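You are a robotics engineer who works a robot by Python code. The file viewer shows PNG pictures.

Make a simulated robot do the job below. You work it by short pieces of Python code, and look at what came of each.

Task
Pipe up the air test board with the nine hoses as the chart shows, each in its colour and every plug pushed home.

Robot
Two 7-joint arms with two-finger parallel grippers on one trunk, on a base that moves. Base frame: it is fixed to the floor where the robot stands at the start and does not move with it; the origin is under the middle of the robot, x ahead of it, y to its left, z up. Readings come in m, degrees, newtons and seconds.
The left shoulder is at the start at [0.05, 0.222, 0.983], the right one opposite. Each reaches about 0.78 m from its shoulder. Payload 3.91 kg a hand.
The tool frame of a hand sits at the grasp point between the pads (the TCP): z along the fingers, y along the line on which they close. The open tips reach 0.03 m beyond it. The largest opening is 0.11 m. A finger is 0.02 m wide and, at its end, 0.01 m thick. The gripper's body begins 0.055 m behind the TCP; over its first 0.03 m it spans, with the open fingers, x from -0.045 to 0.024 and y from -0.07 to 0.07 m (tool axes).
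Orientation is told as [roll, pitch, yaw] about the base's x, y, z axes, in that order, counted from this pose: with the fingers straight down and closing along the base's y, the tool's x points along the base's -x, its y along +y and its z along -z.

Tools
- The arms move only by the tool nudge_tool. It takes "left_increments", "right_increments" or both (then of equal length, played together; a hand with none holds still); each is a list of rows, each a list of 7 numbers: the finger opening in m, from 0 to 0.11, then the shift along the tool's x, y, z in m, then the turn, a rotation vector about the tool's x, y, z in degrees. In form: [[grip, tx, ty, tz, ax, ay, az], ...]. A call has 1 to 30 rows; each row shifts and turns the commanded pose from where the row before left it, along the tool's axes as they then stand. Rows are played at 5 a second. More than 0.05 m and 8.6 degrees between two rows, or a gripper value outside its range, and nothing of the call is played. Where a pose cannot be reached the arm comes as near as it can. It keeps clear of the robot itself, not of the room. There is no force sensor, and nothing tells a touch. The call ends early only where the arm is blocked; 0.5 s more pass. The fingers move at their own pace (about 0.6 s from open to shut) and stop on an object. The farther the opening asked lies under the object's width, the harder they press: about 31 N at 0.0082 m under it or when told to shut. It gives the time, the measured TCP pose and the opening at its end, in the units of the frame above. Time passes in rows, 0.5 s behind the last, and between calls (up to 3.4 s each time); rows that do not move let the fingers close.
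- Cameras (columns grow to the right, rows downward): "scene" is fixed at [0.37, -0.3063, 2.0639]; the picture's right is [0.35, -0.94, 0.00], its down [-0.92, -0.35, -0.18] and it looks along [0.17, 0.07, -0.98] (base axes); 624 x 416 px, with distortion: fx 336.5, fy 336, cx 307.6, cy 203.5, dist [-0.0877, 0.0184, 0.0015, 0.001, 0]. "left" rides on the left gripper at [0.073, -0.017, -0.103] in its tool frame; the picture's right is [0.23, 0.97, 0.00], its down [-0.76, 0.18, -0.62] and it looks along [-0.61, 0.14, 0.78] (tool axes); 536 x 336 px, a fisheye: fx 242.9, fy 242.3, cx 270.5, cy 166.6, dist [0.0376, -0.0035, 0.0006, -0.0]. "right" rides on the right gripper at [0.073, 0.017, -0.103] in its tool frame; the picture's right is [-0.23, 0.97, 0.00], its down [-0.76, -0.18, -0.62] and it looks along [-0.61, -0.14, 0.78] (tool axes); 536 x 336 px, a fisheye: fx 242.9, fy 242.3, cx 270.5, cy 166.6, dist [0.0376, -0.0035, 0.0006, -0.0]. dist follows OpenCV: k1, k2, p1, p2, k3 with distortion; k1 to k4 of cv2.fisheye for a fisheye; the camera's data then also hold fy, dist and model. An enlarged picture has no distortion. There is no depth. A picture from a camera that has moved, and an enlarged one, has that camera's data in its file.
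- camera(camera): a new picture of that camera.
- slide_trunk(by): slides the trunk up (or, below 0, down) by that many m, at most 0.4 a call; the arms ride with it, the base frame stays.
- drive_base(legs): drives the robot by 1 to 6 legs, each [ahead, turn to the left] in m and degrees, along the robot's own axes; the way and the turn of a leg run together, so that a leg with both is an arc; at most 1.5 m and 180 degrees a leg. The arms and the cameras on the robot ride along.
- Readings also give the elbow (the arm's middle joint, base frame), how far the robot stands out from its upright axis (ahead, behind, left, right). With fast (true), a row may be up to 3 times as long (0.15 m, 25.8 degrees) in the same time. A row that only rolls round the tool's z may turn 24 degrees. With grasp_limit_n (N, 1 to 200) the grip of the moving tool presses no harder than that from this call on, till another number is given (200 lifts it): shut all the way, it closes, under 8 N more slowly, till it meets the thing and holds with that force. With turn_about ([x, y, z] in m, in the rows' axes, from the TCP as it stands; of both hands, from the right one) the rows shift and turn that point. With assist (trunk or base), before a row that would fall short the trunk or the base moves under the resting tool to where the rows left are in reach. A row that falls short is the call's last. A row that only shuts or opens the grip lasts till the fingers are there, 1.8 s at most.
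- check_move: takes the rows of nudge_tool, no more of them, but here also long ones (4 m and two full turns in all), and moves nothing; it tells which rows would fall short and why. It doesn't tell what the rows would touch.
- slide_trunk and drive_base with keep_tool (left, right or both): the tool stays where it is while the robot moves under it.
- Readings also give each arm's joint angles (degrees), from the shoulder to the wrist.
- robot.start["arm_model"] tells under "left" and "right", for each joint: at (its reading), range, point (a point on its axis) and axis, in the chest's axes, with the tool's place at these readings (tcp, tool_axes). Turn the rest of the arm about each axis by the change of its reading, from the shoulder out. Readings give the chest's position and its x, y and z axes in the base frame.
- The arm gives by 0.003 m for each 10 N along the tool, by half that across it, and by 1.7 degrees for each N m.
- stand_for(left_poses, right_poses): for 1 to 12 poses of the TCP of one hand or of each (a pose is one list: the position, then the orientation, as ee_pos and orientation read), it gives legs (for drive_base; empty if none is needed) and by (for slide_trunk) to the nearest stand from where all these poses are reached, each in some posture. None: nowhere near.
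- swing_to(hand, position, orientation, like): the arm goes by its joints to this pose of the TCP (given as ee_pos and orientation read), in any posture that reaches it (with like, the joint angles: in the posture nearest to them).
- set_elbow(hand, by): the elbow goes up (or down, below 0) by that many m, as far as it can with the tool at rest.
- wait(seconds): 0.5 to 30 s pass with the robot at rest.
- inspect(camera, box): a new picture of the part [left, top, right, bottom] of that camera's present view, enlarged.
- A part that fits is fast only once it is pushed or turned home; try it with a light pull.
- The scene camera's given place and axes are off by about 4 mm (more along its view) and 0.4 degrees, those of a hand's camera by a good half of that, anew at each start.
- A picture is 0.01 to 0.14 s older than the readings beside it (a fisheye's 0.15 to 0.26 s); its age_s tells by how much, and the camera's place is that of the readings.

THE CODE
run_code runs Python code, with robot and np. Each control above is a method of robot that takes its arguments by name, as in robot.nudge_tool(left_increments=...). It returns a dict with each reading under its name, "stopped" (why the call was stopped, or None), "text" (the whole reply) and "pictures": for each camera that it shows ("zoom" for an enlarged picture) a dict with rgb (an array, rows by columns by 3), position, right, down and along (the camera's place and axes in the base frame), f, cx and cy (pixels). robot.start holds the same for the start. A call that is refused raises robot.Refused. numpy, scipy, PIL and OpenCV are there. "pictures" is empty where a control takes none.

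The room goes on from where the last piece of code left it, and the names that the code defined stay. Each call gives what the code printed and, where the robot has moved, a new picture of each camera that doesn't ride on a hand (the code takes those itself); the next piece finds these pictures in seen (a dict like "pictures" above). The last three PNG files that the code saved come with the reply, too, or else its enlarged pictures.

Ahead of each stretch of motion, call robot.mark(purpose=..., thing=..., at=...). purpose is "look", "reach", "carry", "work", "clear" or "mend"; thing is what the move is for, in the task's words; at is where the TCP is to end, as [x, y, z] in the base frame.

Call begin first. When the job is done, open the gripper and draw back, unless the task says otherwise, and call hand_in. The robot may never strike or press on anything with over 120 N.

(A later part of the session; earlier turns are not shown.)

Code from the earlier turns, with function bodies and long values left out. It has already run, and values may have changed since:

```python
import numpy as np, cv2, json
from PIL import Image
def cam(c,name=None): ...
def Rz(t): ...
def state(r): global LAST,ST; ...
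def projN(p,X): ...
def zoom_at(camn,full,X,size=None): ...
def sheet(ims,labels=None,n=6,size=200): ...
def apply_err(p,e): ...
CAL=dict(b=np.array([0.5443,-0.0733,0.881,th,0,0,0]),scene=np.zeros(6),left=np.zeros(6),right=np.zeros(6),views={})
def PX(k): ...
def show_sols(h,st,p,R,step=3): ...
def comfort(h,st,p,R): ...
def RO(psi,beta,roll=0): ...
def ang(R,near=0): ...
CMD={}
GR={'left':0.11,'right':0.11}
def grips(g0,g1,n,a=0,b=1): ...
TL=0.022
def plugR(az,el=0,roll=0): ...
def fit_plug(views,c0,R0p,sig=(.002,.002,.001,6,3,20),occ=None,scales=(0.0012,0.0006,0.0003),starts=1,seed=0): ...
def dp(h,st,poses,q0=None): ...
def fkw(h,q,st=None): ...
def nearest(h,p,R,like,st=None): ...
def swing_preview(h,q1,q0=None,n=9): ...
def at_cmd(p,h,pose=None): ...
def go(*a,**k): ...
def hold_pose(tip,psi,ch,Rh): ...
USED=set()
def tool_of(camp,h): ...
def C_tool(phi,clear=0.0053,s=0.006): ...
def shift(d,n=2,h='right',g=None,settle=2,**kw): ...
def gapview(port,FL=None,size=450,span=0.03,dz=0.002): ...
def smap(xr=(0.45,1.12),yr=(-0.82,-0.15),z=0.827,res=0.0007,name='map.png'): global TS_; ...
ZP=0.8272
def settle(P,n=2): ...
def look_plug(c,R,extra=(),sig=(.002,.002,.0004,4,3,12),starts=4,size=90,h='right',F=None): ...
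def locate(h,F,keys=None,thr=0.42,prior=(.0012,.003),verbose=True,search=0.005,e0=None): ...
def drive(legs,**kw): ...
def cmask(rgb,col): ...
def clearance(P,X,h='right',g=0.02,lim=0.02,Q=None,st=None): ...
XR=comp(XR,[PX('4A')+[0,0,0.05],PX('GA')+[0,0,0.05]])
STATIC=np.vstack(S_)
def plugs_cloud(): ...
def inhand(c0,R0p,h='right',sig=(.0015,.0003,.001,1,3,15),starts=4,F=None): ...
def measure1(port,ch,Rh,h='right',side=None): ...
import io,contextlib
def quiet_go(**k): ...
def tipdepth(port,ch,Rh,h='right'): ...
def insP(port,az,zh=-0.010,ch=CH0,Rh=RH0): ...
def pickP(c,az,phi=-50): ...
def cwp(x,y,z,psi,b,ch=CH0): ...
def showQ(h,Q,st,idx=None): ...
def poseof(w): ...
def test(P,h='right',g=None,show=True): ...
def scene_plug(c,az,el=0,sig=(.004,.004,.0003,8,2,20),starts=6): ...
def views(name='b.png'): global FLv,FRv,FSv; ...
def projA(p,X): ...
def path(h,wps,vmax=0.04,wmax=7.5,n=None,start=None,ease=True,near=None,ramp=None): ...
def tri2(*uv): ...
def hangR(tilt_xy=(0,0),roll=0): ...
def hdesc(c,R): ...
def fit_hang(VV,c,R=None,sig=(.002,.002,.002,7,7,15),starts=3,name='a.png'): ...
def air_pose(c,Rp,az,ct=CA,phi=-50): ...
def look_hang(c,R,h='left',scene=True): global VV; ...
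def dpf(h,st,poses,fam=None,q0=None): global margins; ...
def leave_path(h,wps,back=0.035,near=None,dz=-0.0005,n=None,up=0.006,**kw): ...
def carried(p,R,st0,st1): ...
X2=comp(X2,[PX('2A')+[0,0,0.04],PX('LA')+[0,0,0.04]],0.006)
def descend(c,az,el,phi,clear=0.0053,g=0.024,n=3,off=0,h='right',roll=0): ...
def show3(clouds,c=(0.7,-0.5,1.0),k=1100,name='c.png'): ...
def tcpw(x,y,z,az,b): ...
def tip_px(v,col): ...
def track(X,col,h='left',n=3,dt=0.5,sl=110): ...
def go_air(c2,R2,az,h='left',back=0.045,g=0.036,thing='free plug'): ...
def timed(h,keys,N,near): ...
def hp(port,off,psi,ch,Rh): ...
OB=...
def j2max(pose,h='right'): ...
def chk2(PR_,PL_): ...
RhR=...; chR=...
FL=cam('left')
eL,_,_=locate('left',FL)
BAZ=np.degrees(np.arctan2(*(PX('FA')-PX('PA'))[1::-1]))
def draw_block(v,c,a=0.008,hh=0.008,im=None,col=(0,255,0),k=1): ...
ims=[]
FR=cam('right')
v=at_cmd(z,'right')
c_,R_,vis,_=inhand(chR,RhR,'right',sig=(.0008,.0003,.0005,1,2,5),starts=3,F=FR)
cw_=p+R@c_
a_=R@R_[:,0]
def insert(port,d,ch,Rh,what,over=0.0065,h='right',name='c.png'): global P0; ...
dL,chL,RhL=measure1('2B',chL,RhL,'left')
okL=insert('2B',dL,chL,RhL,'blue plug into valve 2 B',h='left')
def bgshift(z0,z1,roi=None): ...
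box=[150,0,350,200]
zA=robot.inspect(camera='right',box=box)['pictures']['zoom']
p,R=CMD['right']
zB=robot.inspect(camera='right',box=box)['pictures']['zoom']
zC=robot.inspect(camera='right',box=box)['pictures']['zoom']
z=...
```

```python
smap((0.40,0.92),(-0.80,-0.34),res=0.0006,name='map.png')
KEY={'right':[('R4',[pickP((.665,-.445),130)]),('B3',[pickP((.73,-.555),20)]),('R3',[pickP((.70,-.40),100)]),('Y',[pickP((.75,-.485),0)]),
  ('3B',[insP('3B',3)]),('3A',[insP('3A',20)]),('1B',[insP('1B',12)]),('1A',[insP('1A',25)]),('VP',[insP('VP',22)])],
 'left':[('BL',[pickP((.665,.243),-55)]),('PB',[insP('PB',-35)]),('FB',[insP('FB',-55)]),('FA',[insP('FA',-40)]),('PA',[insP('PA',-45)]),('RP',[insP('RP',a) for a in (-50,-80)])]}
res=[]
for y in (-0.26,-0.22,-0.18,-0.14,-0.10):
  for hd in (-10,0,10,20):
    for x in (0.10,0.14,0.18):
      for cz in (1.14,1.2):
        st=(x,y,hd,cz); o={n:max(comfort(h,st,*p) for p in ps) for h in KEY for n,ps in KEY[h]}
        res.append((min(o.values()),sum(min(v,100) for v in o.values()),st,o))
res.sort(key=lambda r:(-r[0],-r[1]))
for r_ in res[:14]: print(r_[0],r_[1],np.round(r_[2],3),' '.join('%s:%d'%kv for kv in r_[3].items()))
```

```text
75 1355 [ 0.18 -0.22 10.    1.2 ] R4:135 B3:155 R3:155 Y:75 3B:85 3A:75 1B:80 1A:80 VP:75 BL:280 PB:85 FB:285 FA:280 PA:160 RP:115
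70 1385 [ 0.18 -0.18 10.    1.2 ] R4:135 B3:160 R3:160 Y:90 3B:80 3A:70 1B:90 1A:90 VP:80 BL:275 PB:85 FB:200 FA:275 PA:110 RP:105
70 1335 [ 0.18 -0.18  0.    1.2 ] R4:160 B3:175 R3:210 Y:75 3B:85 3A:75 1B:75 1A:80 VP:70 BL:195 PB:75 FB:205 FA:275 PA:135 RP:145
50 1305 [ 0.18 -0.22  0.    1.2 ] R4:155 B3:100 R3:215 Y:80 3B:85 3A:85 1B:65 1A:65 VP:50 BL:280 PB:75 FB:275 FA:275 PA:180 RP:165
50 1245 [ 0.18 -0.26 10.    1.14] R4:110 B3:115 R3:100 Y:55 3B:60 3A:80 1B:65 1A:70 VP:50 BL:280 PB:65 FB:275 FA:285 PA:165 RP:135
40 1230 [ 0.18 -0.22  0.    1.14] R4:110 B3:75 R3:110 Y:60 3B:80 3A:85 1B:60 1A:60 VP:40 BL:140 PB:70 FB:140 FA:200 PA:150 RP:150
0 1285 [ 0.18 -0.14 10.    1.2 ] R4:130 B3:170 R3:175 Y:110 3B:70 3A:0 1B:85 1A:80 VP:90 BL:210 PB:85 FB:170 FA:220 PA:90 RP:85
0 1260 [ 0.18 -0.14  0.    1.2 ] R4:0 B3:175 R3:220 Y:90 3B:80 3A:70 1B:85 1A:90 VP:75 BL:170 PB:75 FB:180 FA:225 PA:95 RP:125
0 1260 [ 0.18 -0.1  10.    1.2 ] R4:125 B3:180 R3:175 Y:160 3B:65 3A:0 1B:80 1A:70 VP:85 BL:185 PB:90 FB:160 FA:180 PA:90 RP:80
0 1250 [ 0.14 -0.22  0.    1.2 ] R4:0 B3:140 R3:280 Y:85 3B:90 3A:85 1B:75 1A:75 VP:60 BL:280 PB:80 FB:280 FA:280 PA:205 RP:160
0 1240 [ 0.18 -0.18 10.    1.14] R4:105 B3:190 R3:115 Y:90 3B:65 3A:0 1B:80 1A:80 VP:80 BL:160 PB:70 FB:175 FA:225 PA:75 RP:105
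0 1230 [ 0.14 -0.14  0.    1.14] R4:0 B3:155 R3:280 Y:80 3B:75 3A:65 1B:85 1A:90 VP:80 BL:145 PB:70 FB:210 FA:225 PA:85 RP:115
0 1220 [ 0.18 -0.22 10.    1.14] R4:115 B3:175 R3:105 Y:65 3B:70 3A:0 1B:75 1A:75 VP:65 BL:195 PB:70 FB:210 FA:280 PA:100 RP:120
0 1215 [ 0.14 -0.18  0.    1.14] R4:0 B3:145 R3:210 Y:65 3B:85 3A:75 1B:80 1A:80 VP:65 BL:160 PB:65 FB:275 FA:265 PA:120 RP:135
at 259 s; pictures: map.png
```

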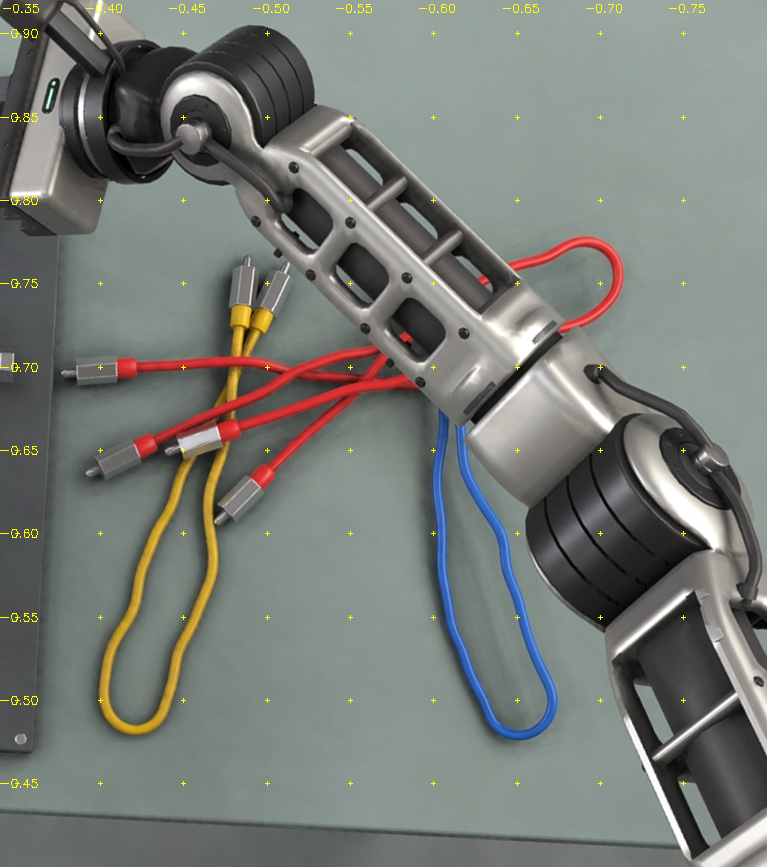

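```python
SC=(0.178,-0.21,8.,1.2)
def relpose(st,ahead,left,z,az,b):
    B=Rz(np.array(np.radians(st[2]))); return B@[ahead,left,0]+[st[0],st[1],z],RO(st[2]+az+180,b)
def extent(h,q,st=(0,0,0,1.2)):
    p,R,P=fkw(h,q,st); pts=[(P[3],.056),(P[5],.05)]+[(p+R@v,0.005) for v in ([0,0,.03],[.024,.07,-.055],[.024,-.07,-.055],[-.024,.07,-.1],[-.024,-.07,-.1],[.1,0,-.11])]
    return [(round(float(np.hypot(*(x[:2]-st[:2]))+r),2),round(float(x[2]-r),2)) for x,r in pts]
for a in ((0.29,0.03,1.0,75,-60),(0.27,0.04,1.02,80,-70)):
    print(a); show_sols('right',ST,*relpose(ST,*a),step=3)
print('valve 1B');show_sols('right',SC,*insP('1B',12),step=3)
pgL,RgL=pickP((.665,.243),-55); print('BL'); show_sols('left',SC,pgL+[0,0,0.06],RgL,step=4)
```

```text
(0.29, 0.03, 1.0, 75, -60)
0 -135 [ 117   19 -144  139  -33  -35  -48] m 2 elbow [ 0.57 -0.67  1.31]
0 -120 [ 107   30 -134  139  -17  -29  -73] m 4 elbow [ 0.59 -0.71  1.26]
0 -105 [  94   38 -121  139    5  -28 -103] m 4 elbow [ 0.6  -0.75  1.2 ]
0 -90 [  77   43 -104  139   25  -32 -130] m 4 elbow [ 0.58 -0.78  1.14]
0 -75 [  58   45  -85  139   37  -39 -152] m 4 elbow [ 0.56 -0.8   1.08]
0 -60 [  40   41  -67  139   44  -48 -167] m 4 elbow [ 0.52 -0.8   1.02]
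1 -135 [ 117   19 -144  139  147   35  132] m 2 elbow [ 0.57 -0.67  1.31]
1 -120 [ 107   30 -134  139  163   29  107] m 0 elbow [ 0.59 -0.71  1.26]
1 -90 [  77   43 -104  139 -155   32   50] m 4 elbow [ 0.58 -0.78  1.14]
1 -75 [  58   45  -85  139 -143   39   28] m 4 elbow [ 0.56 -0.8   1.08]
1 -60 [  40   41  -67  139 -136   48   13] m 4 elbow [ 0.52 -0.8   1.02]
(0.27, 0.04, 1.02, 80, -70)
0 -135 [ 115   19 -146  141  -50  -42  -40] m 1 elbow [ 0.58 -0.67  1.3 ]
0 -120 [ 106   30 -136  141  -41  -31  -56] m 3 elbow [ 0.59 -0.72  1.25]
0 -105 [  93   39 -123  141  -22  -24  -83] m 3 elbow [ 0.59 -0.76  1.2 ]
0 -90 [  76   45 -106  141    8  -22 -120] m 3 elbow [ 0.58 -0.79  1.14]
0 -75 [  56   46  -86  141   33  -27 -153] m 3 elbow [ 0.55 -0.81  1.07]
1 -135 [ 115   19 -146  141  130   42  140] m 1 elbow [ 0.58 -0.67  1.3 ]
1 -120 [ 106   30 -136  141  139   31  124] m 3 elbow [ 0.59 -0.72  1.25]
1 -105 [  93   39 -123  141  158   24   97] m 3 elbow [ 0.59 -0.76  1.2 ]
1 -75 [  56   46  -86  141 -147   27   27] m 3 elbow [ 0.55 -0.81  1.07]
1 -60 [  37   43  -67  141 -133   36    6] m 3 elbow [ 0.51 -0.81  1.02]
valve 1B
0 -135 [ 104  -19 -134  105   45  -72  -38] m 3 elbow [ 0.51 -0.28  1.25]
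0 -120 [  95  -11 -127  105   38  -80  -47] m 11 elbow [ 0.53 -0.31  1.21]
0 -105 [  85   -5 -119  105   31  -87  -57] m 18 elbow [ 0.54 -0.34  1.16]
0 -90 [  74    0 -110  105   22  -92  -68] m 22 elbow [ 0.54 -0.37  1.11]
0 -75 [  63    3 -101  105   12  -96  -80] m 19 elbow [ 0.52 -0.38  1.06]
0 -60 [ 51   4 -91 105   1 -97 -92] m 17 elbow [ 0.49 -0.39  1.01]
1 -135 [ 104  -19 -134  105 -135   72  142] m 3 elbow [ 0.51 -0.28  1.25]
1 -120 [  95  -11 -127  105 -142   80  133] m 11 elbow [ 0.53 -0.31  1.21]
1 -105 [  85   -5 -119  105 -149   87  123] m 14 elbow [ 0.54 -0.34  1.16]
1 -90 [  74    0 -110  105 -158   92  112] m 5 elbow [ 0.54 -0.37  1.11]
BL
0 -140 [  96   16  140   56  -95  -78 -133] m 7 elbow [0.46 0.15 1.22]
0 -120 [  89   10  124   56  -77  -88 -133] m 23 elbow [0.47 0.12 1.18]
0 -100 [  81    6  107   56  -60  -97 -129] m 18 elbow [0.48 0.11 1.15]
0 -80 [  72    4   90   56  -41 -104 -123] m 11 elbow [0.47 0.1  1.11]
0 -60 [  62    6   73   56  -21 -109 -115] m 6 elbow [0.45 0.1  1.07]
0 -40 [  54   10   56   56    0 -111 -105] m 4 elbow [0.43 0.12 1.04]
0 -20 [  47   16   40   56   21 -109  -95] m 6 elbow [0.4  0.14 1.02]
0 0 [  42   24   24   56   41 -104  -86] m 11 elbow [0.37 0.17 1.01]
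0 20 [ 39  32   8  56  60 -97 -80] m 18 elbow [0.34 0.2  1.02]
0 40 [ 39  42 -10  56  78 -88 -77] m 27 elbow [0.33 0.23 1.04]
0 60 [ 44  50 -31  56  95 -78 -76] m 36 elbow [0.31 0.26 1.07]
0 80 [ 55  57 -58  56 113 -69 -79] m 43 elbow [0.31 0.28 1.11]
0 100 [ 72  59 -90  56 134 -61 -84] m 30 elbow [0.32 0.28 1.15]
0 120 [  88   57 -122   56  156  -56  -93] m 8 elbow [0.34 0.28 1.18]
1 -140 [ 96  16 140  56  85  78  47] m 7 elbow [0.46 0.15 1.22]
1 -120 [ 89  10 124  56 103  88  47] m 23 elbow [0.47 0.12 1.18]
1 -100 [ 81   6 107  56 120  97  51] m 18 elbow [0.48 0.11 1.15]
1 -80 [ 72   4  90  56 139 104  57] m 11 elbow [0.47 0.1  1.11]
1 -60 [ 62   6  73  56 159 109  65] m 4 elbow [0.45 0.1  1.07]
1 -20 [  47   16   40   56 -159  109   85] m 5 elbow [0.4  0.14 1.02]
1 0 [  42   24   24   56 -139  104   94] m 11 elbow [0.37 0.17 1.01]
1 20 [  39   32    8   56 -120   97  100] m 18 elbow [0.34 0.2  1.02]
1 40 [  39   42  -10   56 -102   88  103] m 27 elbow [0.33 0.23 1.04]
1 60 [ 44  50 -31  56 -85  78 104] m 36 elbow [0.31 0.26 1.07]
1 80 [ 55  57 -58  56 -67  69 101] m 43 elbow [0.31 0.28 1.11]
1 100 [ 72  59 -90  56 -46  61  96] m 43 elbow [0.32 0.28 1.15]
1 120 [  88   57 -122   56  -24   56   87] m 24 elbow [0.34 0.28 1.18]
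at 259 s; pictures: none, as the robot has not moved
```

```python
pT,RT=carried(*poseof(cwp(0.53,-0.11,1.29,203,-50)),SC,ST); print(pT,ang(RT,200)); show_sols('right',ST,pT,RT,step=3)
A_,PR_=leave_path('right',[(np.array([0.785,-0.41,1.06]),255,-52),(np.array([0.74,-0.44,1.22]),252,-62)],near=255)
test(A_+PR_); q0=dp('right',ST,PR_,LAST['right_joint angles'])[1][-1]
q1=nearest('right',pT,RT,[115,10,-100,110,60,-100,-40]); print(q0.round(),q1.round()); swing_preview('right',q1,q0)
pl_,Rl_=carried(pgL+[-0.012,0.018,0.10],RgL,SC,ST); print(pl_,ang(Rl_,-40))
B_,PL_=leave_path('left',[(np.array([0.50,0.0,1.03]),105,-40),(np.array([0.46,0.05,1.02]),40,0),(pl_,*ang(Rl_,-40))],near=117,back=0.04)
test(B_+PL_,'left'); clearance(PL_,np.vstack([STATIC,X2,plugs_cloud()]),'left',g=0.02)
```

```text
[ 0.4411 -0.3398  1.3033] [221.5 -50.    0. ]
0 -150 [ 160   14 -102  113  105  -65  -95] m 10 elbow [ 0.42 -0.71  1.47]
0 -135 [147  15 -90 113  97 -77 -92] m 22 elbow [ 0.47 -0.69  1.44]
0 -120 [135  14 -79 113  88 -90 -91] m 25 elbow [ 0.51 -0.66  1.41]
0 -105 [ 123   11  -67  113   80 -103  -93] m 12 elbow [ 0.54 -0.63  1.36]
0 -90 [ 112    5  -57  113   71 -115  -96] m 0 elbow [ 0.55 -0.59  1.32]
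1 -150 [ 160   14 -102  113  -75   65   85] m 10 elbow [ 0.42 -0.71  1.47]
1 -135 [147  15 -90 113 -83  77  88] m 22 elbow [ 0.47 -0.69  1.44]
1 -120 [135  14 -79 113 -92  90  89] m 25 elbow [ 0.51 -0.66  1.41]
1 -105 [ 123   11  -67  113 -100  103   87] m 12 elbow [ 0.54 -0.63  1.36]
1 -90 [ 112    5  -57  113 -109  115   84] m 0 elbow [ 0.55 -0.59  1.32]
right 14 77 28 [ 67.  45. -34.  97. -99.  69.  -5.] every row is in reach
[ 67.  45. -34.  97. -99.  69.  -5.] [126.  12. -71. 113.  83. -98. -92.]
  tcp [ 0.74 -0.44  1.22] z [ 0.3  0.8 -0.5] elb [ 0.58 -0.79  1.13] wr [ 0.69 -0.6   1.31]
  tcp [ 0.65 -0.38  1.33] z [-0.   1.  -0.1] elb [ 0.59 -0.77  1.15] wr [ 0.66 -0.57  1.34]
  tcp [ 0.57 -0.36  1.44] z [-0.2  0.9  0.3] elb [ 0.6  -0.75  1.18] wr [ 0.62 -0.53  1.37]
  tcp [ 0.53 -0.36  1.51] z [-0.2  0.8  0.6] elb [ 0.6  -0.72  1.21] wr [ 0.58 -0.51  1.4 ]
  tcp [ 0.52 -0.35  1.55] z [-0.1  0.7  0.7] elb [ 0.6  -0.7   1.24] wr [ 0.53 -0.49  1.42]
  tcp [ 0.51 -0.31  1.53] z [0.2 0.8 0.5] elb [ 0.59 -0.68  1.28] wr [ 0.48 -0.47  1.43]
  tcp [ 0.49 -0.28  1.47] z [0.3 0.9 0.2] elb [ 0.57 -0.67  1.31] wr [ 0.43 -0.45  1.44]
  tcp [ 0.46 -0.28  1.38] z [ 0.5  0.8 -0.3] elb [ 0.55 -0.65  1.34] wr [ 0.38 -0.44  1.44]
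  tcp [ 0.44 -0.34  1.3 ] z [ 0.6  0.5 -0.6] elb [ 0.53 -0.64  1.38] wr [ 0.33 -0.44  1.43]
[0.4436 0.077  0.947 ] [-36.5  40.    0. ]
left 31 8308 12 [ 73.  64. -84.  59. 129. -67. -81.] left hand would fall short: row 22, 23, 24, 25, 26, 27, 28, 29, 30 (row 22: joint 7 at its end (1 is at the shoulder); short by 0.005 m and 6.0 degrees; another posture of the arm reaches the last pose; with assist the robot looks for a place from which the ro
  min 0.001 finger row 0/28 at [ 0.58 -0.13  0.92] | close: 0:fi1 1:fi5
at 259 s; pictures: scene
```

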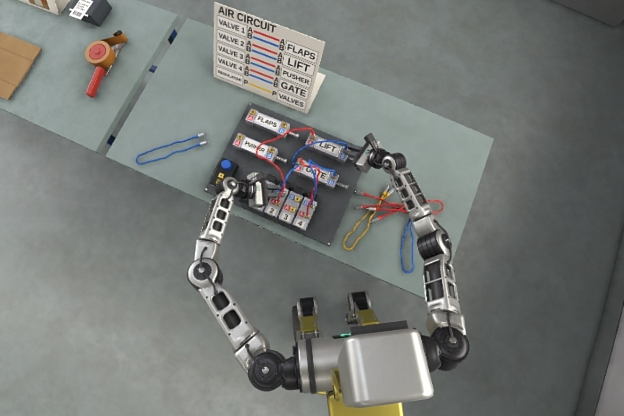

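```python
B_,PL_=leave_path('left',[(np.array([0.49,0.0,1.02]),135,-40),(np.array([0.44,0.04,1.0]),220,0),(pl_,*ang(Rl_,320))],near=117,back=0.04)
A_,PR_=leave_path('right',[(np.array([0.78,-0.41,1.07]),255,-50),(np.array([0.69,-0.44,1.27]),245,-50),(pT,*ang(RT,220))],near=255,n=len(PL_))
print(len(PL_),chk2(A_+PR_,B_+PL_)[:300]); clearance(PL_,np.vstack([STATIC,X2,plugs_cloud()]),'left',g=0.02); clearance(PR_,OB,g=0.024)
```

```text
34 every row is in reach
  min 0.001 finger row 0/34 at [ 0.58 -0.13  0.92] | close: 0:fi1 1:fi5
  min 0.014 finger row 0/34 at [ 0.81 -0.3   0.88] | close: 0:fi14
at 259 s; pictures: scene
```

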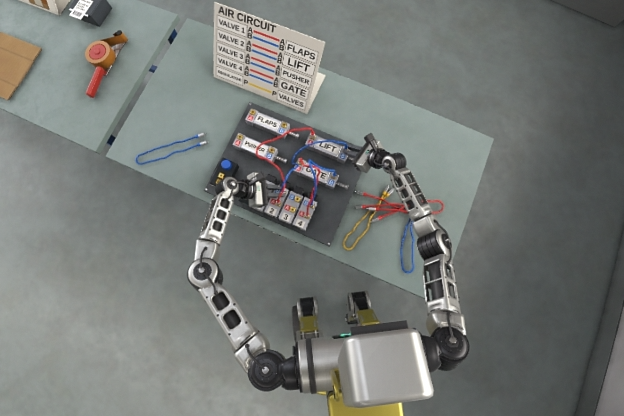

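```python
B_,PL_=leave_path('left',[(np.array([0.49,0.0,1.02]),135,-40),(np.array([0.44,0.04,1.0]),220,0),(pl_,*ang(Rl_,320))],near=117,back=0.04,dz=-0.0022)
A_,PR_=leave_path('right',[(np.array([0.78,-0.41,1.07]),255,-50),(np.array([0.69,-0.44,1.27]),245,-50),(pT,*ang(RT,220))],near=255,n=len(PL_),dz=-0.0015)
n=len(PR_); robot.mark(purpose='clear',thing='blue hose seated in LIFT B and valve 2 B',at=PR_[-1][0].tolist())
go(right=A_+PR_,left=B_+PL_,gr=[0,0.024,0.024]+[0.024]*5+grips(0.024,0.04,n-5),gl=[0,0.0205,0.0205]+[0.0205]*5+grips(0.0205,0.024,n-5))
views()
def seatsheet(keys,h='left',name='a.png',n=4):
    F=cam(h); e,_,_=locate(h,F); ims=[];lb=[]
    for k in keys:
        T=PX(k); z=zoom_at(h,apply_err(at_cmd(F,h),e),T+[0,0,0.008],40)
        if z is None: continue
        vl=apply_err(at_cmd(z,h),e); x=np.cross(T-vl['position'],[0,0,1.]);x/=np.linalg.norm(x);g=(np.arange(300)/300-0.5)*0.05
        P=T+g[None,:,None]*x+(0.01-g)[:,None,None]*np.array([0,0,1.]);uv=projN(vl,P).astype(np.float32);im=cv2.remap(vl['rgb'],uv[...,0],uv[...,1],cv2.INTER_CUBIC)
        ims.append((255*(im/255.)**0.7).astype(np.uint8)); d=T-vl['position']; lb.append('%s %.2fm %.0fdeg'%(k,np.linalg.norm(d),np.degrees(np.arcsin(-d[2]/np.linalg.norm(d)))))
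    if ims: Image.fromarray(sheet(ims,lb,n,300)).save(name)
seatsheet(['LA','LB','2A','2B','GA','GB','4A','4B'])
```

```text
right t=267.5 cmd [ 0.4411 -0.3398  1.3033] err mm [ 0.7 -0.1  1.2] deg [ 0.05  0.04 -0.12] w 0.0400 q [126  12 -70 113 -97 100  88] elb [ 0.53 -0.64  1.37] chest 1.194
left t=267.5 cmd [0.4436 0.077  0.947 ] err mm [-1.   0.2  0.5] deg [ 0.06 -0.05  0.06] w 0.0237 q [  92   62 -116   60  -33   60   92] elb [ 0.12 -0.01  1.19] chest 1.194
left cam shift mm [-0.18  0.72  0.46] deg [ 0.04 -0.05  0.1 ] RP:0.1
at 268 s; pictures: scene, b.png, a.png
```

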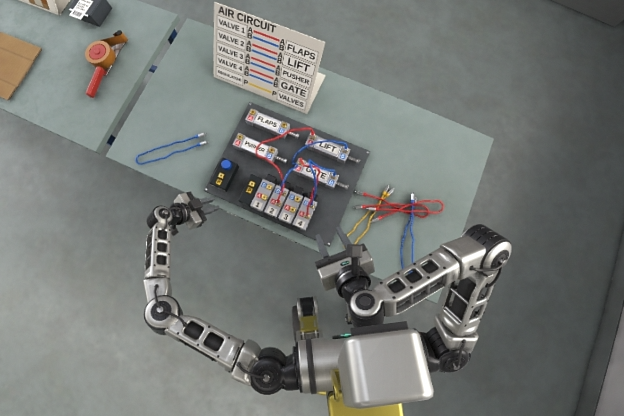

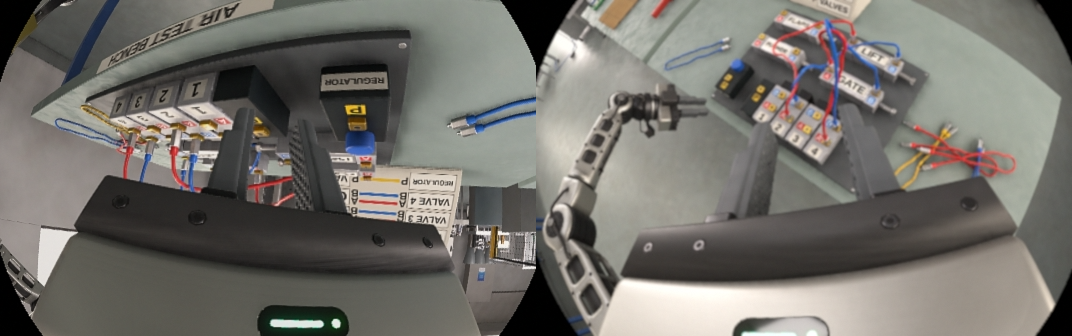

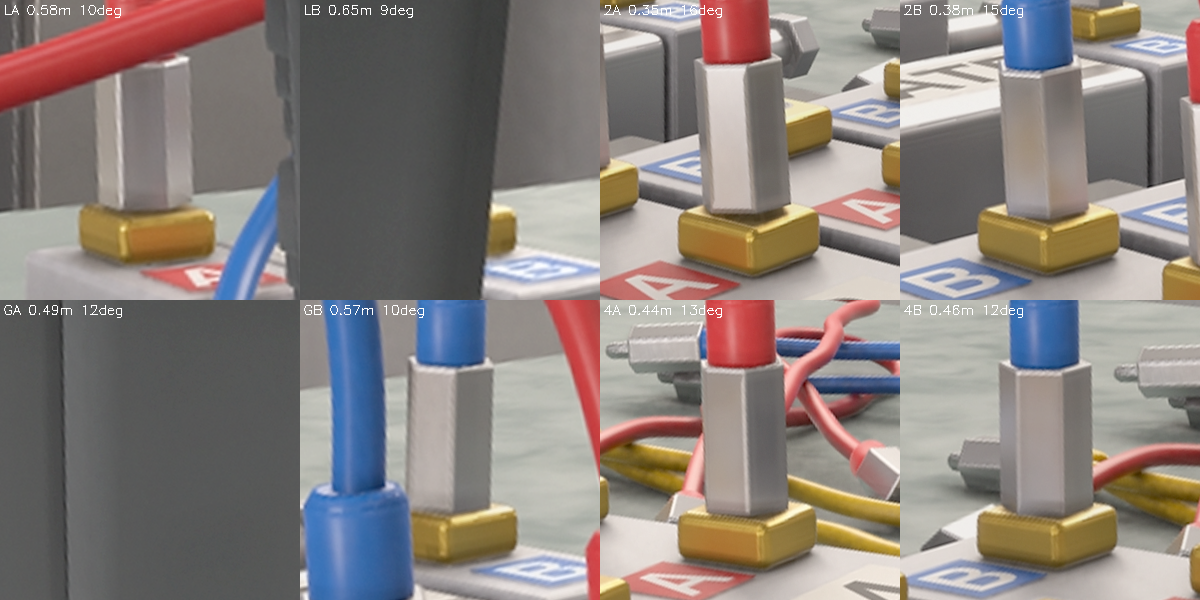

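```python
FL=cam('left'); e,_,_=locate('left',FL,verbose=False); ims=[]
for k in ('2A','2B','4A','4B','LA'):
    z=zoom_at('left',at_cmd(FL,'left'),PX(k)+[0,0,0.012],40); v=apply_err(at_cmd(z,'left'),e)
    out=[fit_plug([v],PX(k)+[0,0,0.012],hangR(roll=r_),sig=(.0006,.0006,.0015,2,2,15),starts=2,scales=(0.0012,0.0006,0.0003)) for r_ in (0,20,40)]
    c,R,sc,vis=max(out,key=lambda o:o[2]); print(k,((c-PX(k)-[0,0,0.012])*1e3).round(2),hdesc(c,R),round(sc,3))
    if k in('2A','2B','4A'):
        T=PX(k);x=np.cross(T-v['position'],[0,0,1.]);x/=np.linalg.norm(x);g=(np.arange(480)/480-0.5)*0.03
        P=T+g[None,:,None]*x+(0.002-g)[:,None,None]*np.array([0,0,1.]);uv=projN(v,P).astype(np.float32);ims.append(cv2.remap(v['rgb'],uv[...,0],uv[...,1],cv2.INTER_CUBIC))
Image.fromarray(np.hstack(ims)).save('a.png')
```

```text
2A [ 1.81 -0.08  0.91] c [ 0.5453 -0.1313  0.8935] lean xy [-4.5  0.1] deg, flats az 50 0.391
2B [1.42 0.29 0.12] c [ 0.5869 -0.1332  0.8927] lean xy [-2.8 -1.2] deg, flats az 47 0.368
4A [ 1.33 -0.12  0.24] c [ 0.5389 -0.2432  0.8929] lean xy [-2.4  0.9] deg, flats az 32 0.416
4B [0.88 0.1  0.27] c [ 0.5804 -0.2452  0.8929] lean xy [-0.8  0.1] deg, flats az 55 0.401
LA [1.37 0.45 0.32] c [ 0.8269 -0.1569  0.8929] lean xy [-1.1 -0.7] deg, flats az 30 0.254
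at 268 s; pictures: a.png
```

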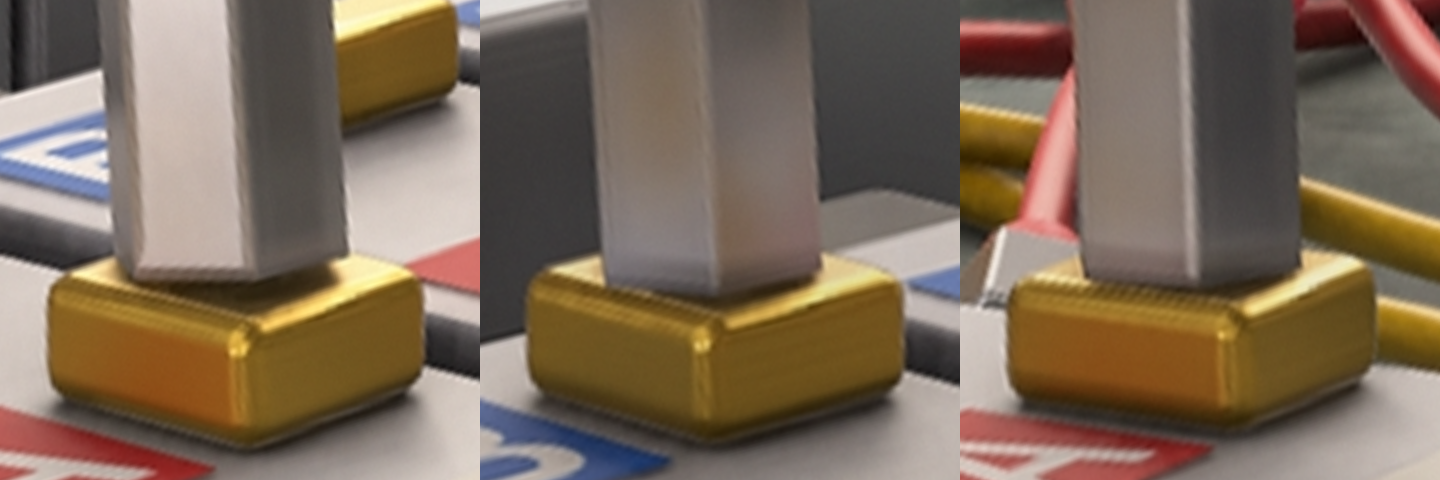

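```python
d=np.array(SC[:2])-ST[:2]; b=np.degrees(np.arctan2(d[1],d[0])); legs=[[0,float(b-ST[2])],[float(np.linalg.norm(d)),0],[0,float(SC[2]-b)]]; print(legs)
robot.mark(purpose='reach',thing='lone blue hose plug for FLAPS B',at=pgL.tolist())
r=drive(legs); print({h:(CMD[h][0],ang(CMD[h][1],250)) for h in CMD}); views()
```

```text
[[0, 59.68355433857015], [0.3215129857408563, 0], [0, -78.18355433857015]]
stand [ 0.1666 -0.2107  9.2     1.194 ] None t 275.8
{'left': (array([0.6259, 0.2818, 0.9474]), array([305.6634,  39.8925,   0.2338])), 'right': (array([ 0.4974, -0.1173,  1.3041]), array([203.586 , -49.9269,  -0.0987]))}
at 276 s; pictures: scene, b.png
```

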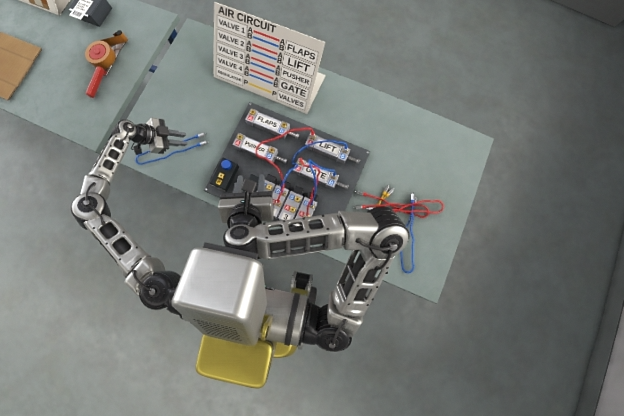

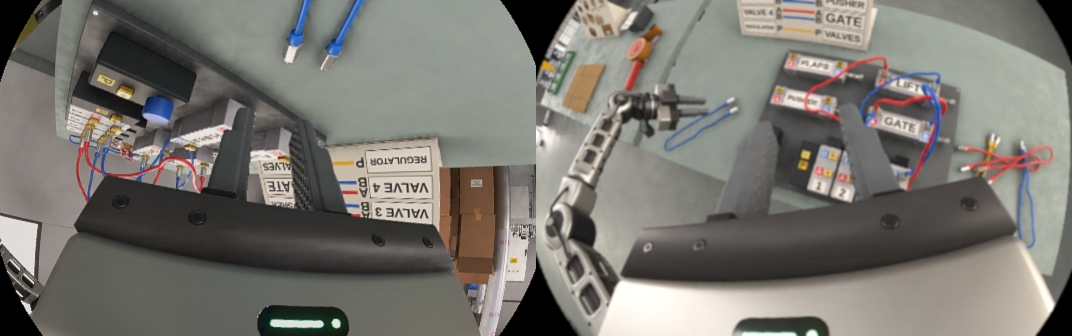

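```python
print({n:max(comfort(h,ST,*p) for p in ps) for h in KEY for n,ps in KEY[h]})
for h in ('left','right'):
    e,_,_=locate(h,cam(h))
cs,Rs,v1,zs=scene_plug([0.665,0.243,ZP],-55); cB,RB,vis,v=look_plug(cs,Rs,h='left',size=60,starts=6); Image.fromarray(sheet([v1]+vis,None,2,400)).save('a.png')
seatsheet(['LA','LB','2A','2B','GA','GB','4A','4B'],name='c.png')
c2A=PX('2A')+[0.0005,0,0.0125]; pg2,Rg2=air_pose(c2A,hangR(),-10,ct=np.array([0.001,0,0.028]))
for az in (-10,0,10):
    pg2,Rg2=air_pose(c2A,hangR(),az,ct=np.array([0.001,0,0.028])); P=path('right',[(np.array([0.50,-0.13,1.12]),180+az+8,-50),(pg2-0.05*Rg2[:,2],180+az,-50),(pg2,180+az,-50)],near=200); print(az,end=' '); test(P)
    cost,Q,mn=dp('right',ST,P,LAST['right_joint angles']); clearance(P,np.vstack([XR,X2]),g=0.03,Q=Q)
```

```text
{'R4': 140, 'B3': 160, 'R3': 160, 'Y': 75, '3B': 80, '3A': 70, '1B': 85, '1A': 80, 'VP': 75, 'BL': 280, 'PB': 85, 'FB': 285, 'FA': 280, 'PA': 160, 'RP': 115}
left cam shift mm [-0.17  0.14  0.05] deg [-0.01  0.04  0.03] 
right cam shift mm [ 0.29  0.06 -0.7 ] deg [ 0.08 -0.02 -0.07] FA:0.1 FB:0.3 PA:0.2 PB:0.2 VP:0.2 1A:0.1 1B:0.1
scene c [0.6698 0.2411 0.8272] az -49.8 el -3.1 roll -2 sc 0.396
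c [0.6695 0.2417 0.8272] az -51.4 el 0.1 roll 3 sc 0.294
left cam shift mm [-0.17  0.14  0.05] deg [-0.01  0.04  0.03] 
-10 right 12 227 6 [  93.  -13. -124.  107. -128.   98.  148.] every row is in reach
  min 0.000 finger row 11/12 at [ 0.53 -0.12  0.92] | close: 8:fi14 9:fi10 10:fi1 11:fi0
0 right 12 155 10 [  93.   -9. -126.  113. -136.   95.  144.] every row is in reach
  min 0.000 finger row 11/12 at [ 0.54 -0.13  0.91] | close: 8:fi17 9:fi12 10:fi1 11:fi0
10 right 12 148 11 [  90.   -2. -125.  119. -148.   94.  135.] every row is in reach
  min 0.000 finger row 11/12 at [ 0.54 -0.13  0.91] | close: 9:fi14 10:fi2 11:fi0
at 276 s; pictures: scene, a.png, c.png
```

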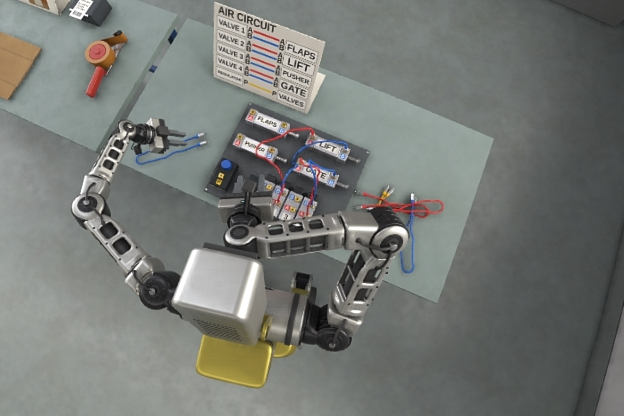

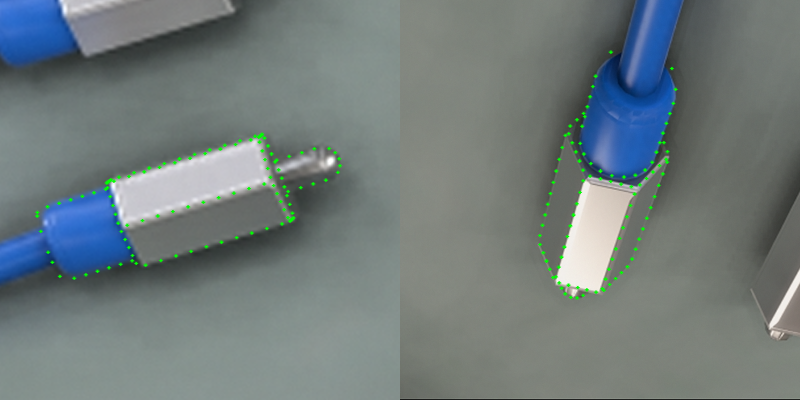

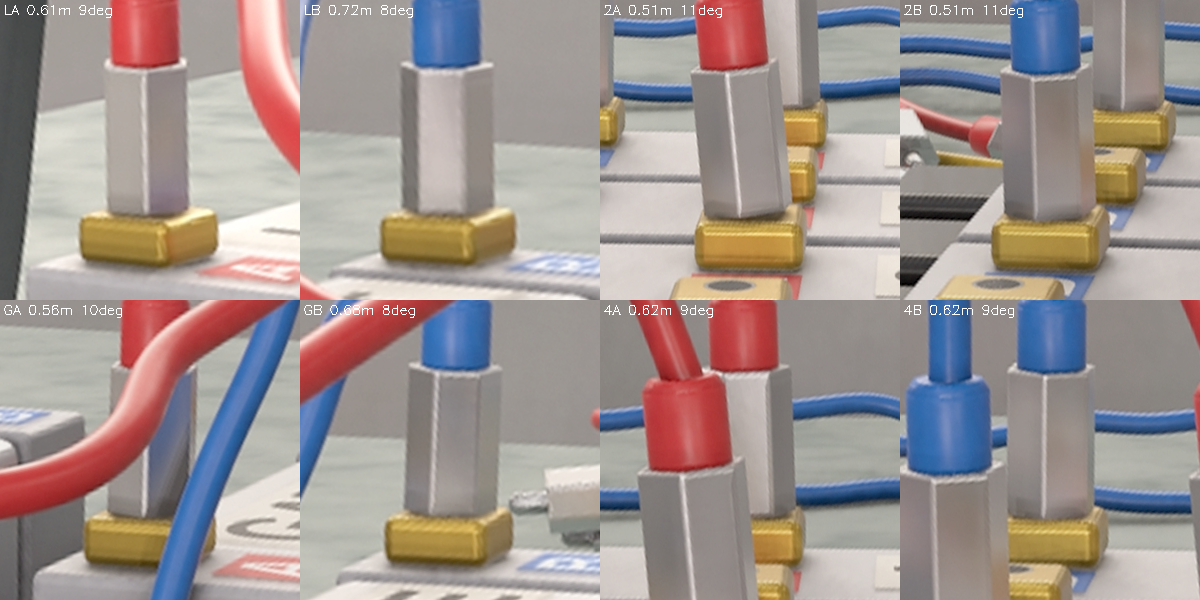

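```python
az=19; c2A=PX('2A')+[0.0007,0,0.0126]; pg2,Rg2=air_pose(c2A,hangR(),az,ct=np.array([0.001,0,0.028]))
P=path('right',[(np.array([0.49,-0.14,1.10]),200,-50),(pg2-0.05*Rg2[:,2],180+az,-50),(pg2,180+az,-50)],near=200)
ok=test(P); cost,Q,mn=dp('right',ST,P,LAST['right_joint angles']); clearance(P,XR,g=0.03,Q=Q); showQ('right',Q,ST)
if ok:
    robot.mark(purpose='mend',thing='red plug in valve 2 A, which leans',at=pg2.tolist())
    go(right=settle(P,2),gr=grips(0.04,0.028,len(P))+[0.028]*2)
    F=cam('right'); e,_,_=locate('right',F); pt,Rt=tool_of(apply_err(at_cmd(F,'right'),e),'right'); print('tool dev',(pt-CMD['right'][0])*1e3,'plug nominal in tool',Rt.T@(PX('2A')+[0,0,0.012]-pt)*1e3)
    c3,R3_=look_hang(c2A,hangR((-0.06,0),roll=10),'right')
```

```text
right 12 223 7 [  97.   -2. -131.  123. -151.   84.  136.] every row is in reach
  min 0.007 rail row 11/12 at [ 0.52 -0.22  0.97] | close: 10:ra10 11:ra7
    0 [125  13 -72 117 -98  98  91] elb [ 0.49 -0.43  1.37]
    2 [ 120   13  -80  128 -106   97  103] elb [ 0.51 -0.43  1.34]
    4 [ 113   10  -91  135 -117   96  114] elb [ 0.53 -0.41  1.31]
    7 [ 102    4 -112  136 -139   96  128] elb [ 0.54 -0.38  1.25]
    9 [  96   -2 -127  130 -149   92  137] elb [ 0.54 -0.35  1.21]
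    11 [  97   -2 -131  123 -151   84  136] elb [ 0.54 -0.35  1.21]
right t=279.4 cmd [ 0.5233 -0.1385  0.9104] err mm [-0.5 -0.   0.3] deg [0.12 0.04 0.05] w 0.0277 q [  90    2 -127  123 -156   88  130] elb [ 0.55 -0.37  1.19] chest 1.197
right cam shift mm [ 0.19 -0.09  0.01] deg [ 0.14  0.08 -0.02] RP:0.2 1A:0.3 1B:0.2 3A:0.0 3B:0.2
tool dev [0.0311 0.1883 0.0368] plug nominal in tool [ 0.0894  0.0472 28.0212]
c [ 0.5451 -0.1319  0.893 ] lean xy [-6.8  0.6] deg, flats az 50 sc 0.312 | in tool [ 1.3  0.9 28.8] phi -56.3 side -2.7 roll 27
at 279 s; pictures: scene, b.png
```

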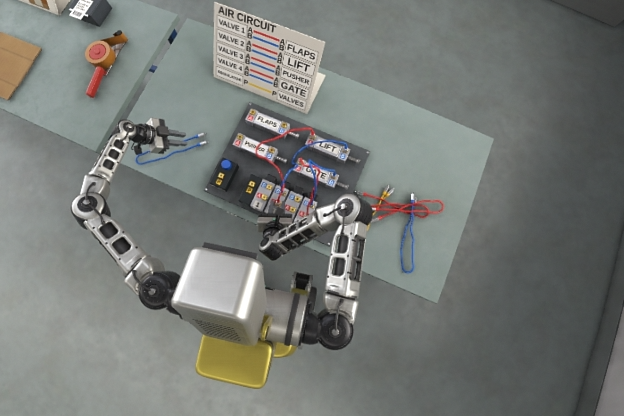

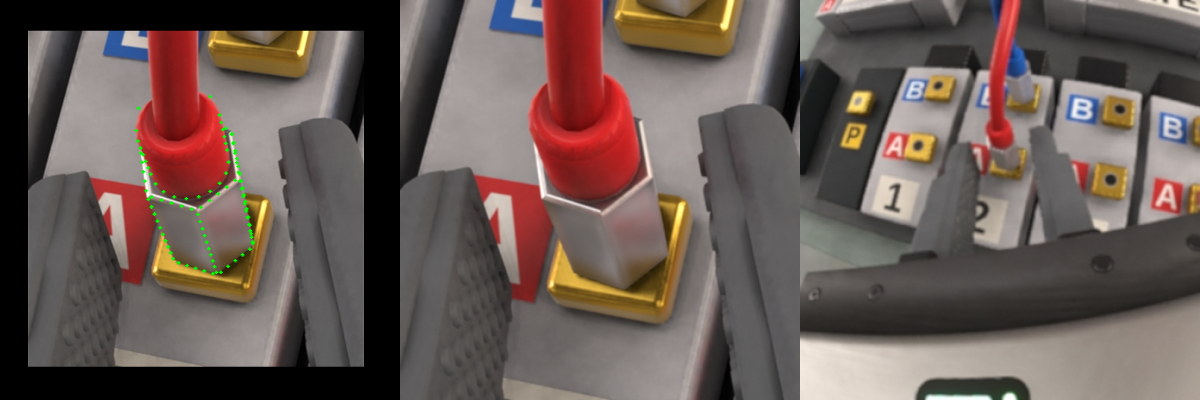

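```python
p,R=CMD['right']; p=p+R[:,1]*0.0005; go(right=[(p,R)]*3,gr=[GR['right'],0.0,0.0],free=False)
chR,RhR,vis,z=inhand(R.T@(c3-p),R.T@R3_,'right',sig=(.0008,.0004,.0008,2,3,20),starts=4)
eL,_,_=locate('left',cam('left'),verbose=False); g0=gapview('2A',size=400,span=0.04,dz=0.006)
robot.mark(purpose='work',thing='light pull: red plug in valve 2 A',at=(p+[0,0,0.0018]).tolist())
shift([0,0,0.0018],n=1); g1=gapview('2A',size=400,span=0.04,dz=0.006); print(tipdepth('2A',chR,RhR))
Image.fromarray(np.hstack([g0,g1,vis])).save('a.png')
```

```text
right t=280.3 cmd [ 0.5233 -0.1389  0.9105] err mm [-0.4  0.  -0. ] deg [0.14 0.26 0.09] w 0.0121 q [  90    2 -127  123 -156   88  130] elb [ 0.55 -0.37  1.18] chest 1.197
right in hand c [ 1.51 -0.26 29.17] phi -54.8 side -1.1 roll 29 tip [-16.47  -0.7   41.85] sc 0.369
right t=281.0 cmd [ 0.5233 -0.1389  0.9123] err mm [-0.3  0.1 -1.7] deg [0.1  0.56 0.16] w 0.0121 q [  90    2 -127  123 -155   88  130] elb [ 0.55 -0.37  1.18] chest 1.197
(array([-0.0003,  0.0004, -0.0108]), array([ 0.0001,  0.0002, -0.0029]))
at 281 s; pictures: scene, a.png
```

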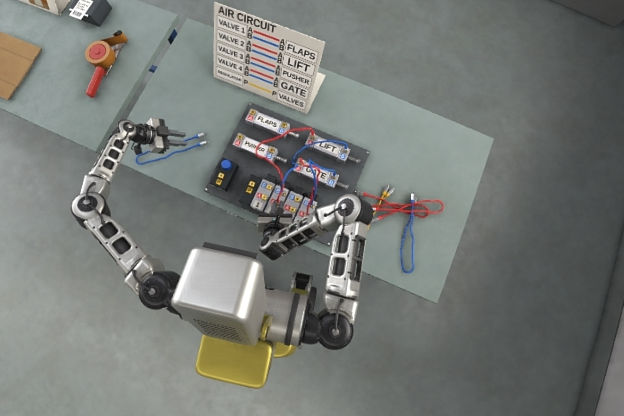

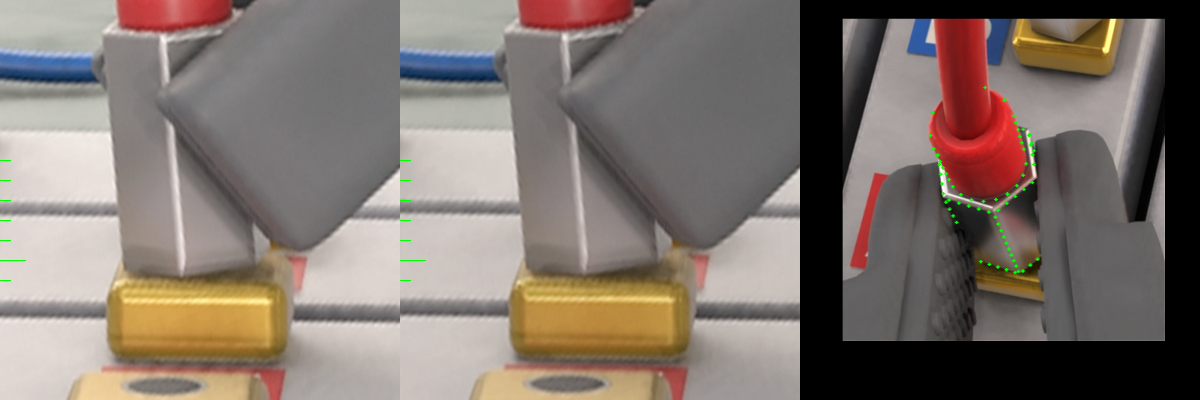

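```python
p0,R0n=CMD['right']; p0=p0-[0,0,0.0018]
tip0=p0+R0n@(chR+TL*RhR[:,0]); print((tip0-PX('2A'))*1e3)
pu,Ru=hold_pose(PX('2A')+[0,0,tip0[2]-PX('2A')[2]-0.0005],199,chR,RhR); print((pu-p0)*1e3,ang(Ru,199))
robot.mark(purpose='work',thing='red plug into valve 2 A',at=pu.tolist())
P=path('right',[(pu,*ang(Ru,199))],n=3,ease=False,near=199); quiet_go(right=settle(P,1)); g0=gapview('2A',size=400,span=0.04,dz=0.006)
quiet_go(right=settle([(pu-[0,0,z],Ru) for z in (0.002,0.004,0.0055,0.0068)],2)); g1=gapview('2A',size=400,span=0.04,dz=0.006); print(tipdepth('2A',chR,RhR))
robot.mark(purpose='work',thing='light pull: red plug in valve 2 A',at=pu.tolist())
quiet_go(right=settle([(pu-[0,0,z],Ru) for z in (0.003,-0.0016)],2)); g2=gapview('2A',size=400,span=0.04,dz=0.006); print(tipdepth('2A',chR,RhR))
Image.fromarray(np.hstack([g0,g1,g2])).save('a.png')
```

```text
[-0.1389  0.0106 -9.5961]
[-3.1755 -0.3162 -2.4298] [200.6289 -54.7866   1.9934]
(array([ 0.0007,  0.0008, -0.0114]), array([0.0001, 0.0006, 0.005 ]))
(array([ 0.0005,  0.0007, -0.0113]), array([ 0.0008,  0.0008, -0.0026]))
at 284 s; pictures: scene, a.png
```

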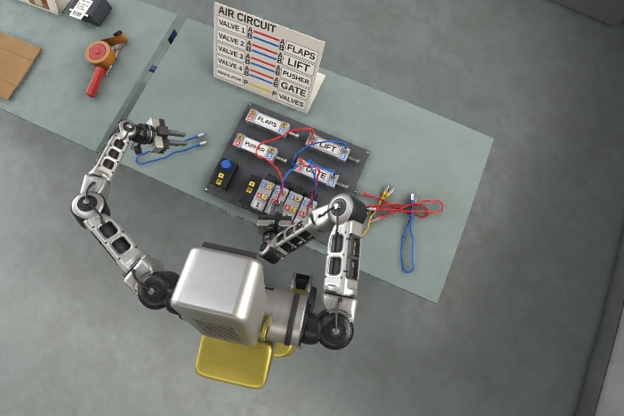

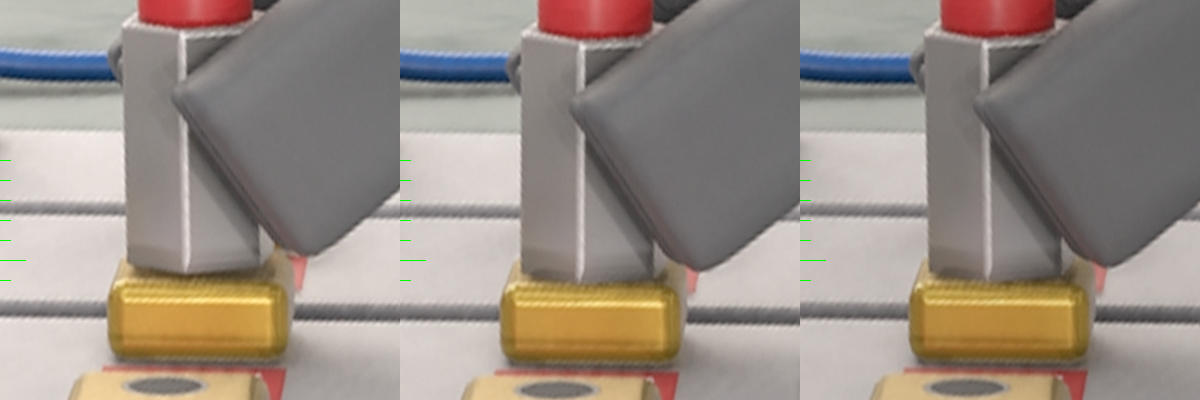

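```python
XH=np.array([0.555,-0.025,0.99]); pgH,RgH=air_pose(XH,hangR(),30); preH=pgH-0.075*RgH[:,2]
A_,PR_=leave_path('right',[(preH,210,-54)],near=200,dz=-0.002,back=0.04,up=0.012)
print(preH); ok=test(A_+PR_+[(pgH,RgH)]); clearance(PR_,XR,g=0.03)
if ok:
    robot.mark(purpose='clear',thing='red plug seated in valve 2 A',at=preH.tolist()); n=len(PR_)
    go(right=A_+PR_,gr=[0,0.024,0.024]+grips(0.024,0.04,n,0.3,1))
    seatsheet(['2A','2B','LA','LB'],name='c.png')
```

```text
[ 0.4873 -0.0641  1.0556]
right 11 191 6 [ 107.   -6. -116.  112. -137.   72.  116.] every row is in reach
  min 0.017 rail row 0/7 at [ 0.52 -0.22  0.97] | close: 0:ra17
right t=286.9 cmd [ 0.4873 -0.0641  1.0556] err mm [ 0.6 -0.   0.1] deg [0.15 0.09 0.04] w 0.0407 q [ 106   -3 -106  127 -138   89  117] elb [ 0.53 -0.34  1.28] chest 1.200
left cam shift mm [-0.41 -0.01 -0.01] deg [-0.02 -0.01  0.01]
at 287 s; pictures: scene, c.png
```

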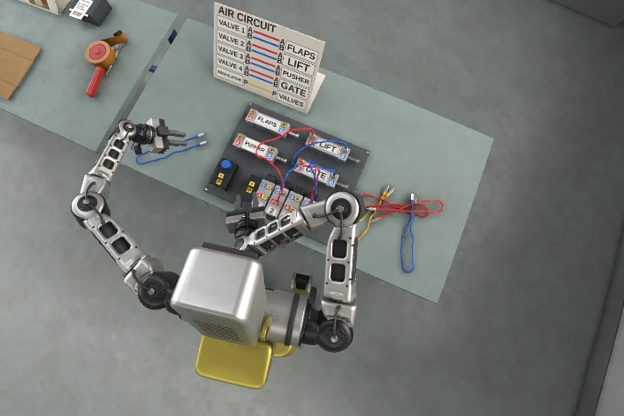

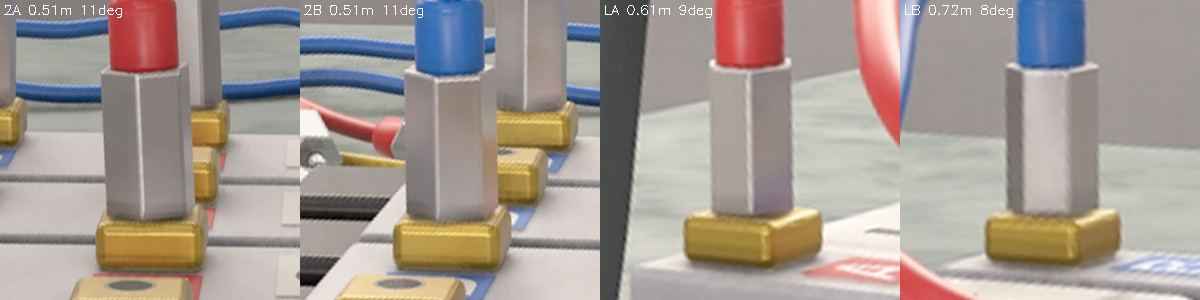

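```python
azB=-51+360; R=RO(azB,40); pg=np.array([*cB[:2],ZP])-R@C_tool(-50,0.0044)
P=path('left',[(pg+[0,0,0.03],azB,40),(pg+[0,0,0.0],azB,40)],near=azB,vmax=0.03)
if test(P,'left'):
    robot.mark(purpose='reach',thing='lone blue hose plug for FLAPS B',at=pg.tolist()); go(left=settle(P,2),gl=0.024,free=False)
    def at_table(c,az,h,roll=0,el=0,phi=-50):
        pg,R=CMD[h]; c1,R1,vis,v=look_plug(c,plugR(az,el,roll),sig=(.0015,.002,.0012,4,4,15),h=h); ct=R.T@(c1-pg); f=np.radians(abs(phi)); k=ct-[0.0098,0,0.0295]
        print('in tool',(ct*1e3).round(1),'above corner %.1f, ahead %.1f'%(-(k[0]*np.cos(f)+k[2]*np.sin(f))*1e3,(-k[0]*np.sin(f)+k[2]*np.cos(f))*1e3))
        Image.fromarray(sheet(vis+[v['rgb']],None,2,400)).save('b.png'); return ct
    ct=at_table(cB,-51,'left')
```

```text
left 6 19 29 [  73.   49. -107.   43.  -28.   55.   86.] every row is in reach
left t=288.6 cmd [0.6585 0.2552 0.8517] err mm [-0.6 -0.4 -0.6] deg [-0.05  0.06 -0.16] w 0.0237 q [  74   49 -111   44  -25   54   85] elb [0.35 0.26 1.13] chest 1.200
c [0.6706 0.241  0.8268] az -51.8 el 0.9 roll 2 sc 0.259
in tool [ 1.7  0.4 31.1] above corner 4.0, ahead 7.2
at 289 s; pictures: scene, b.png
```

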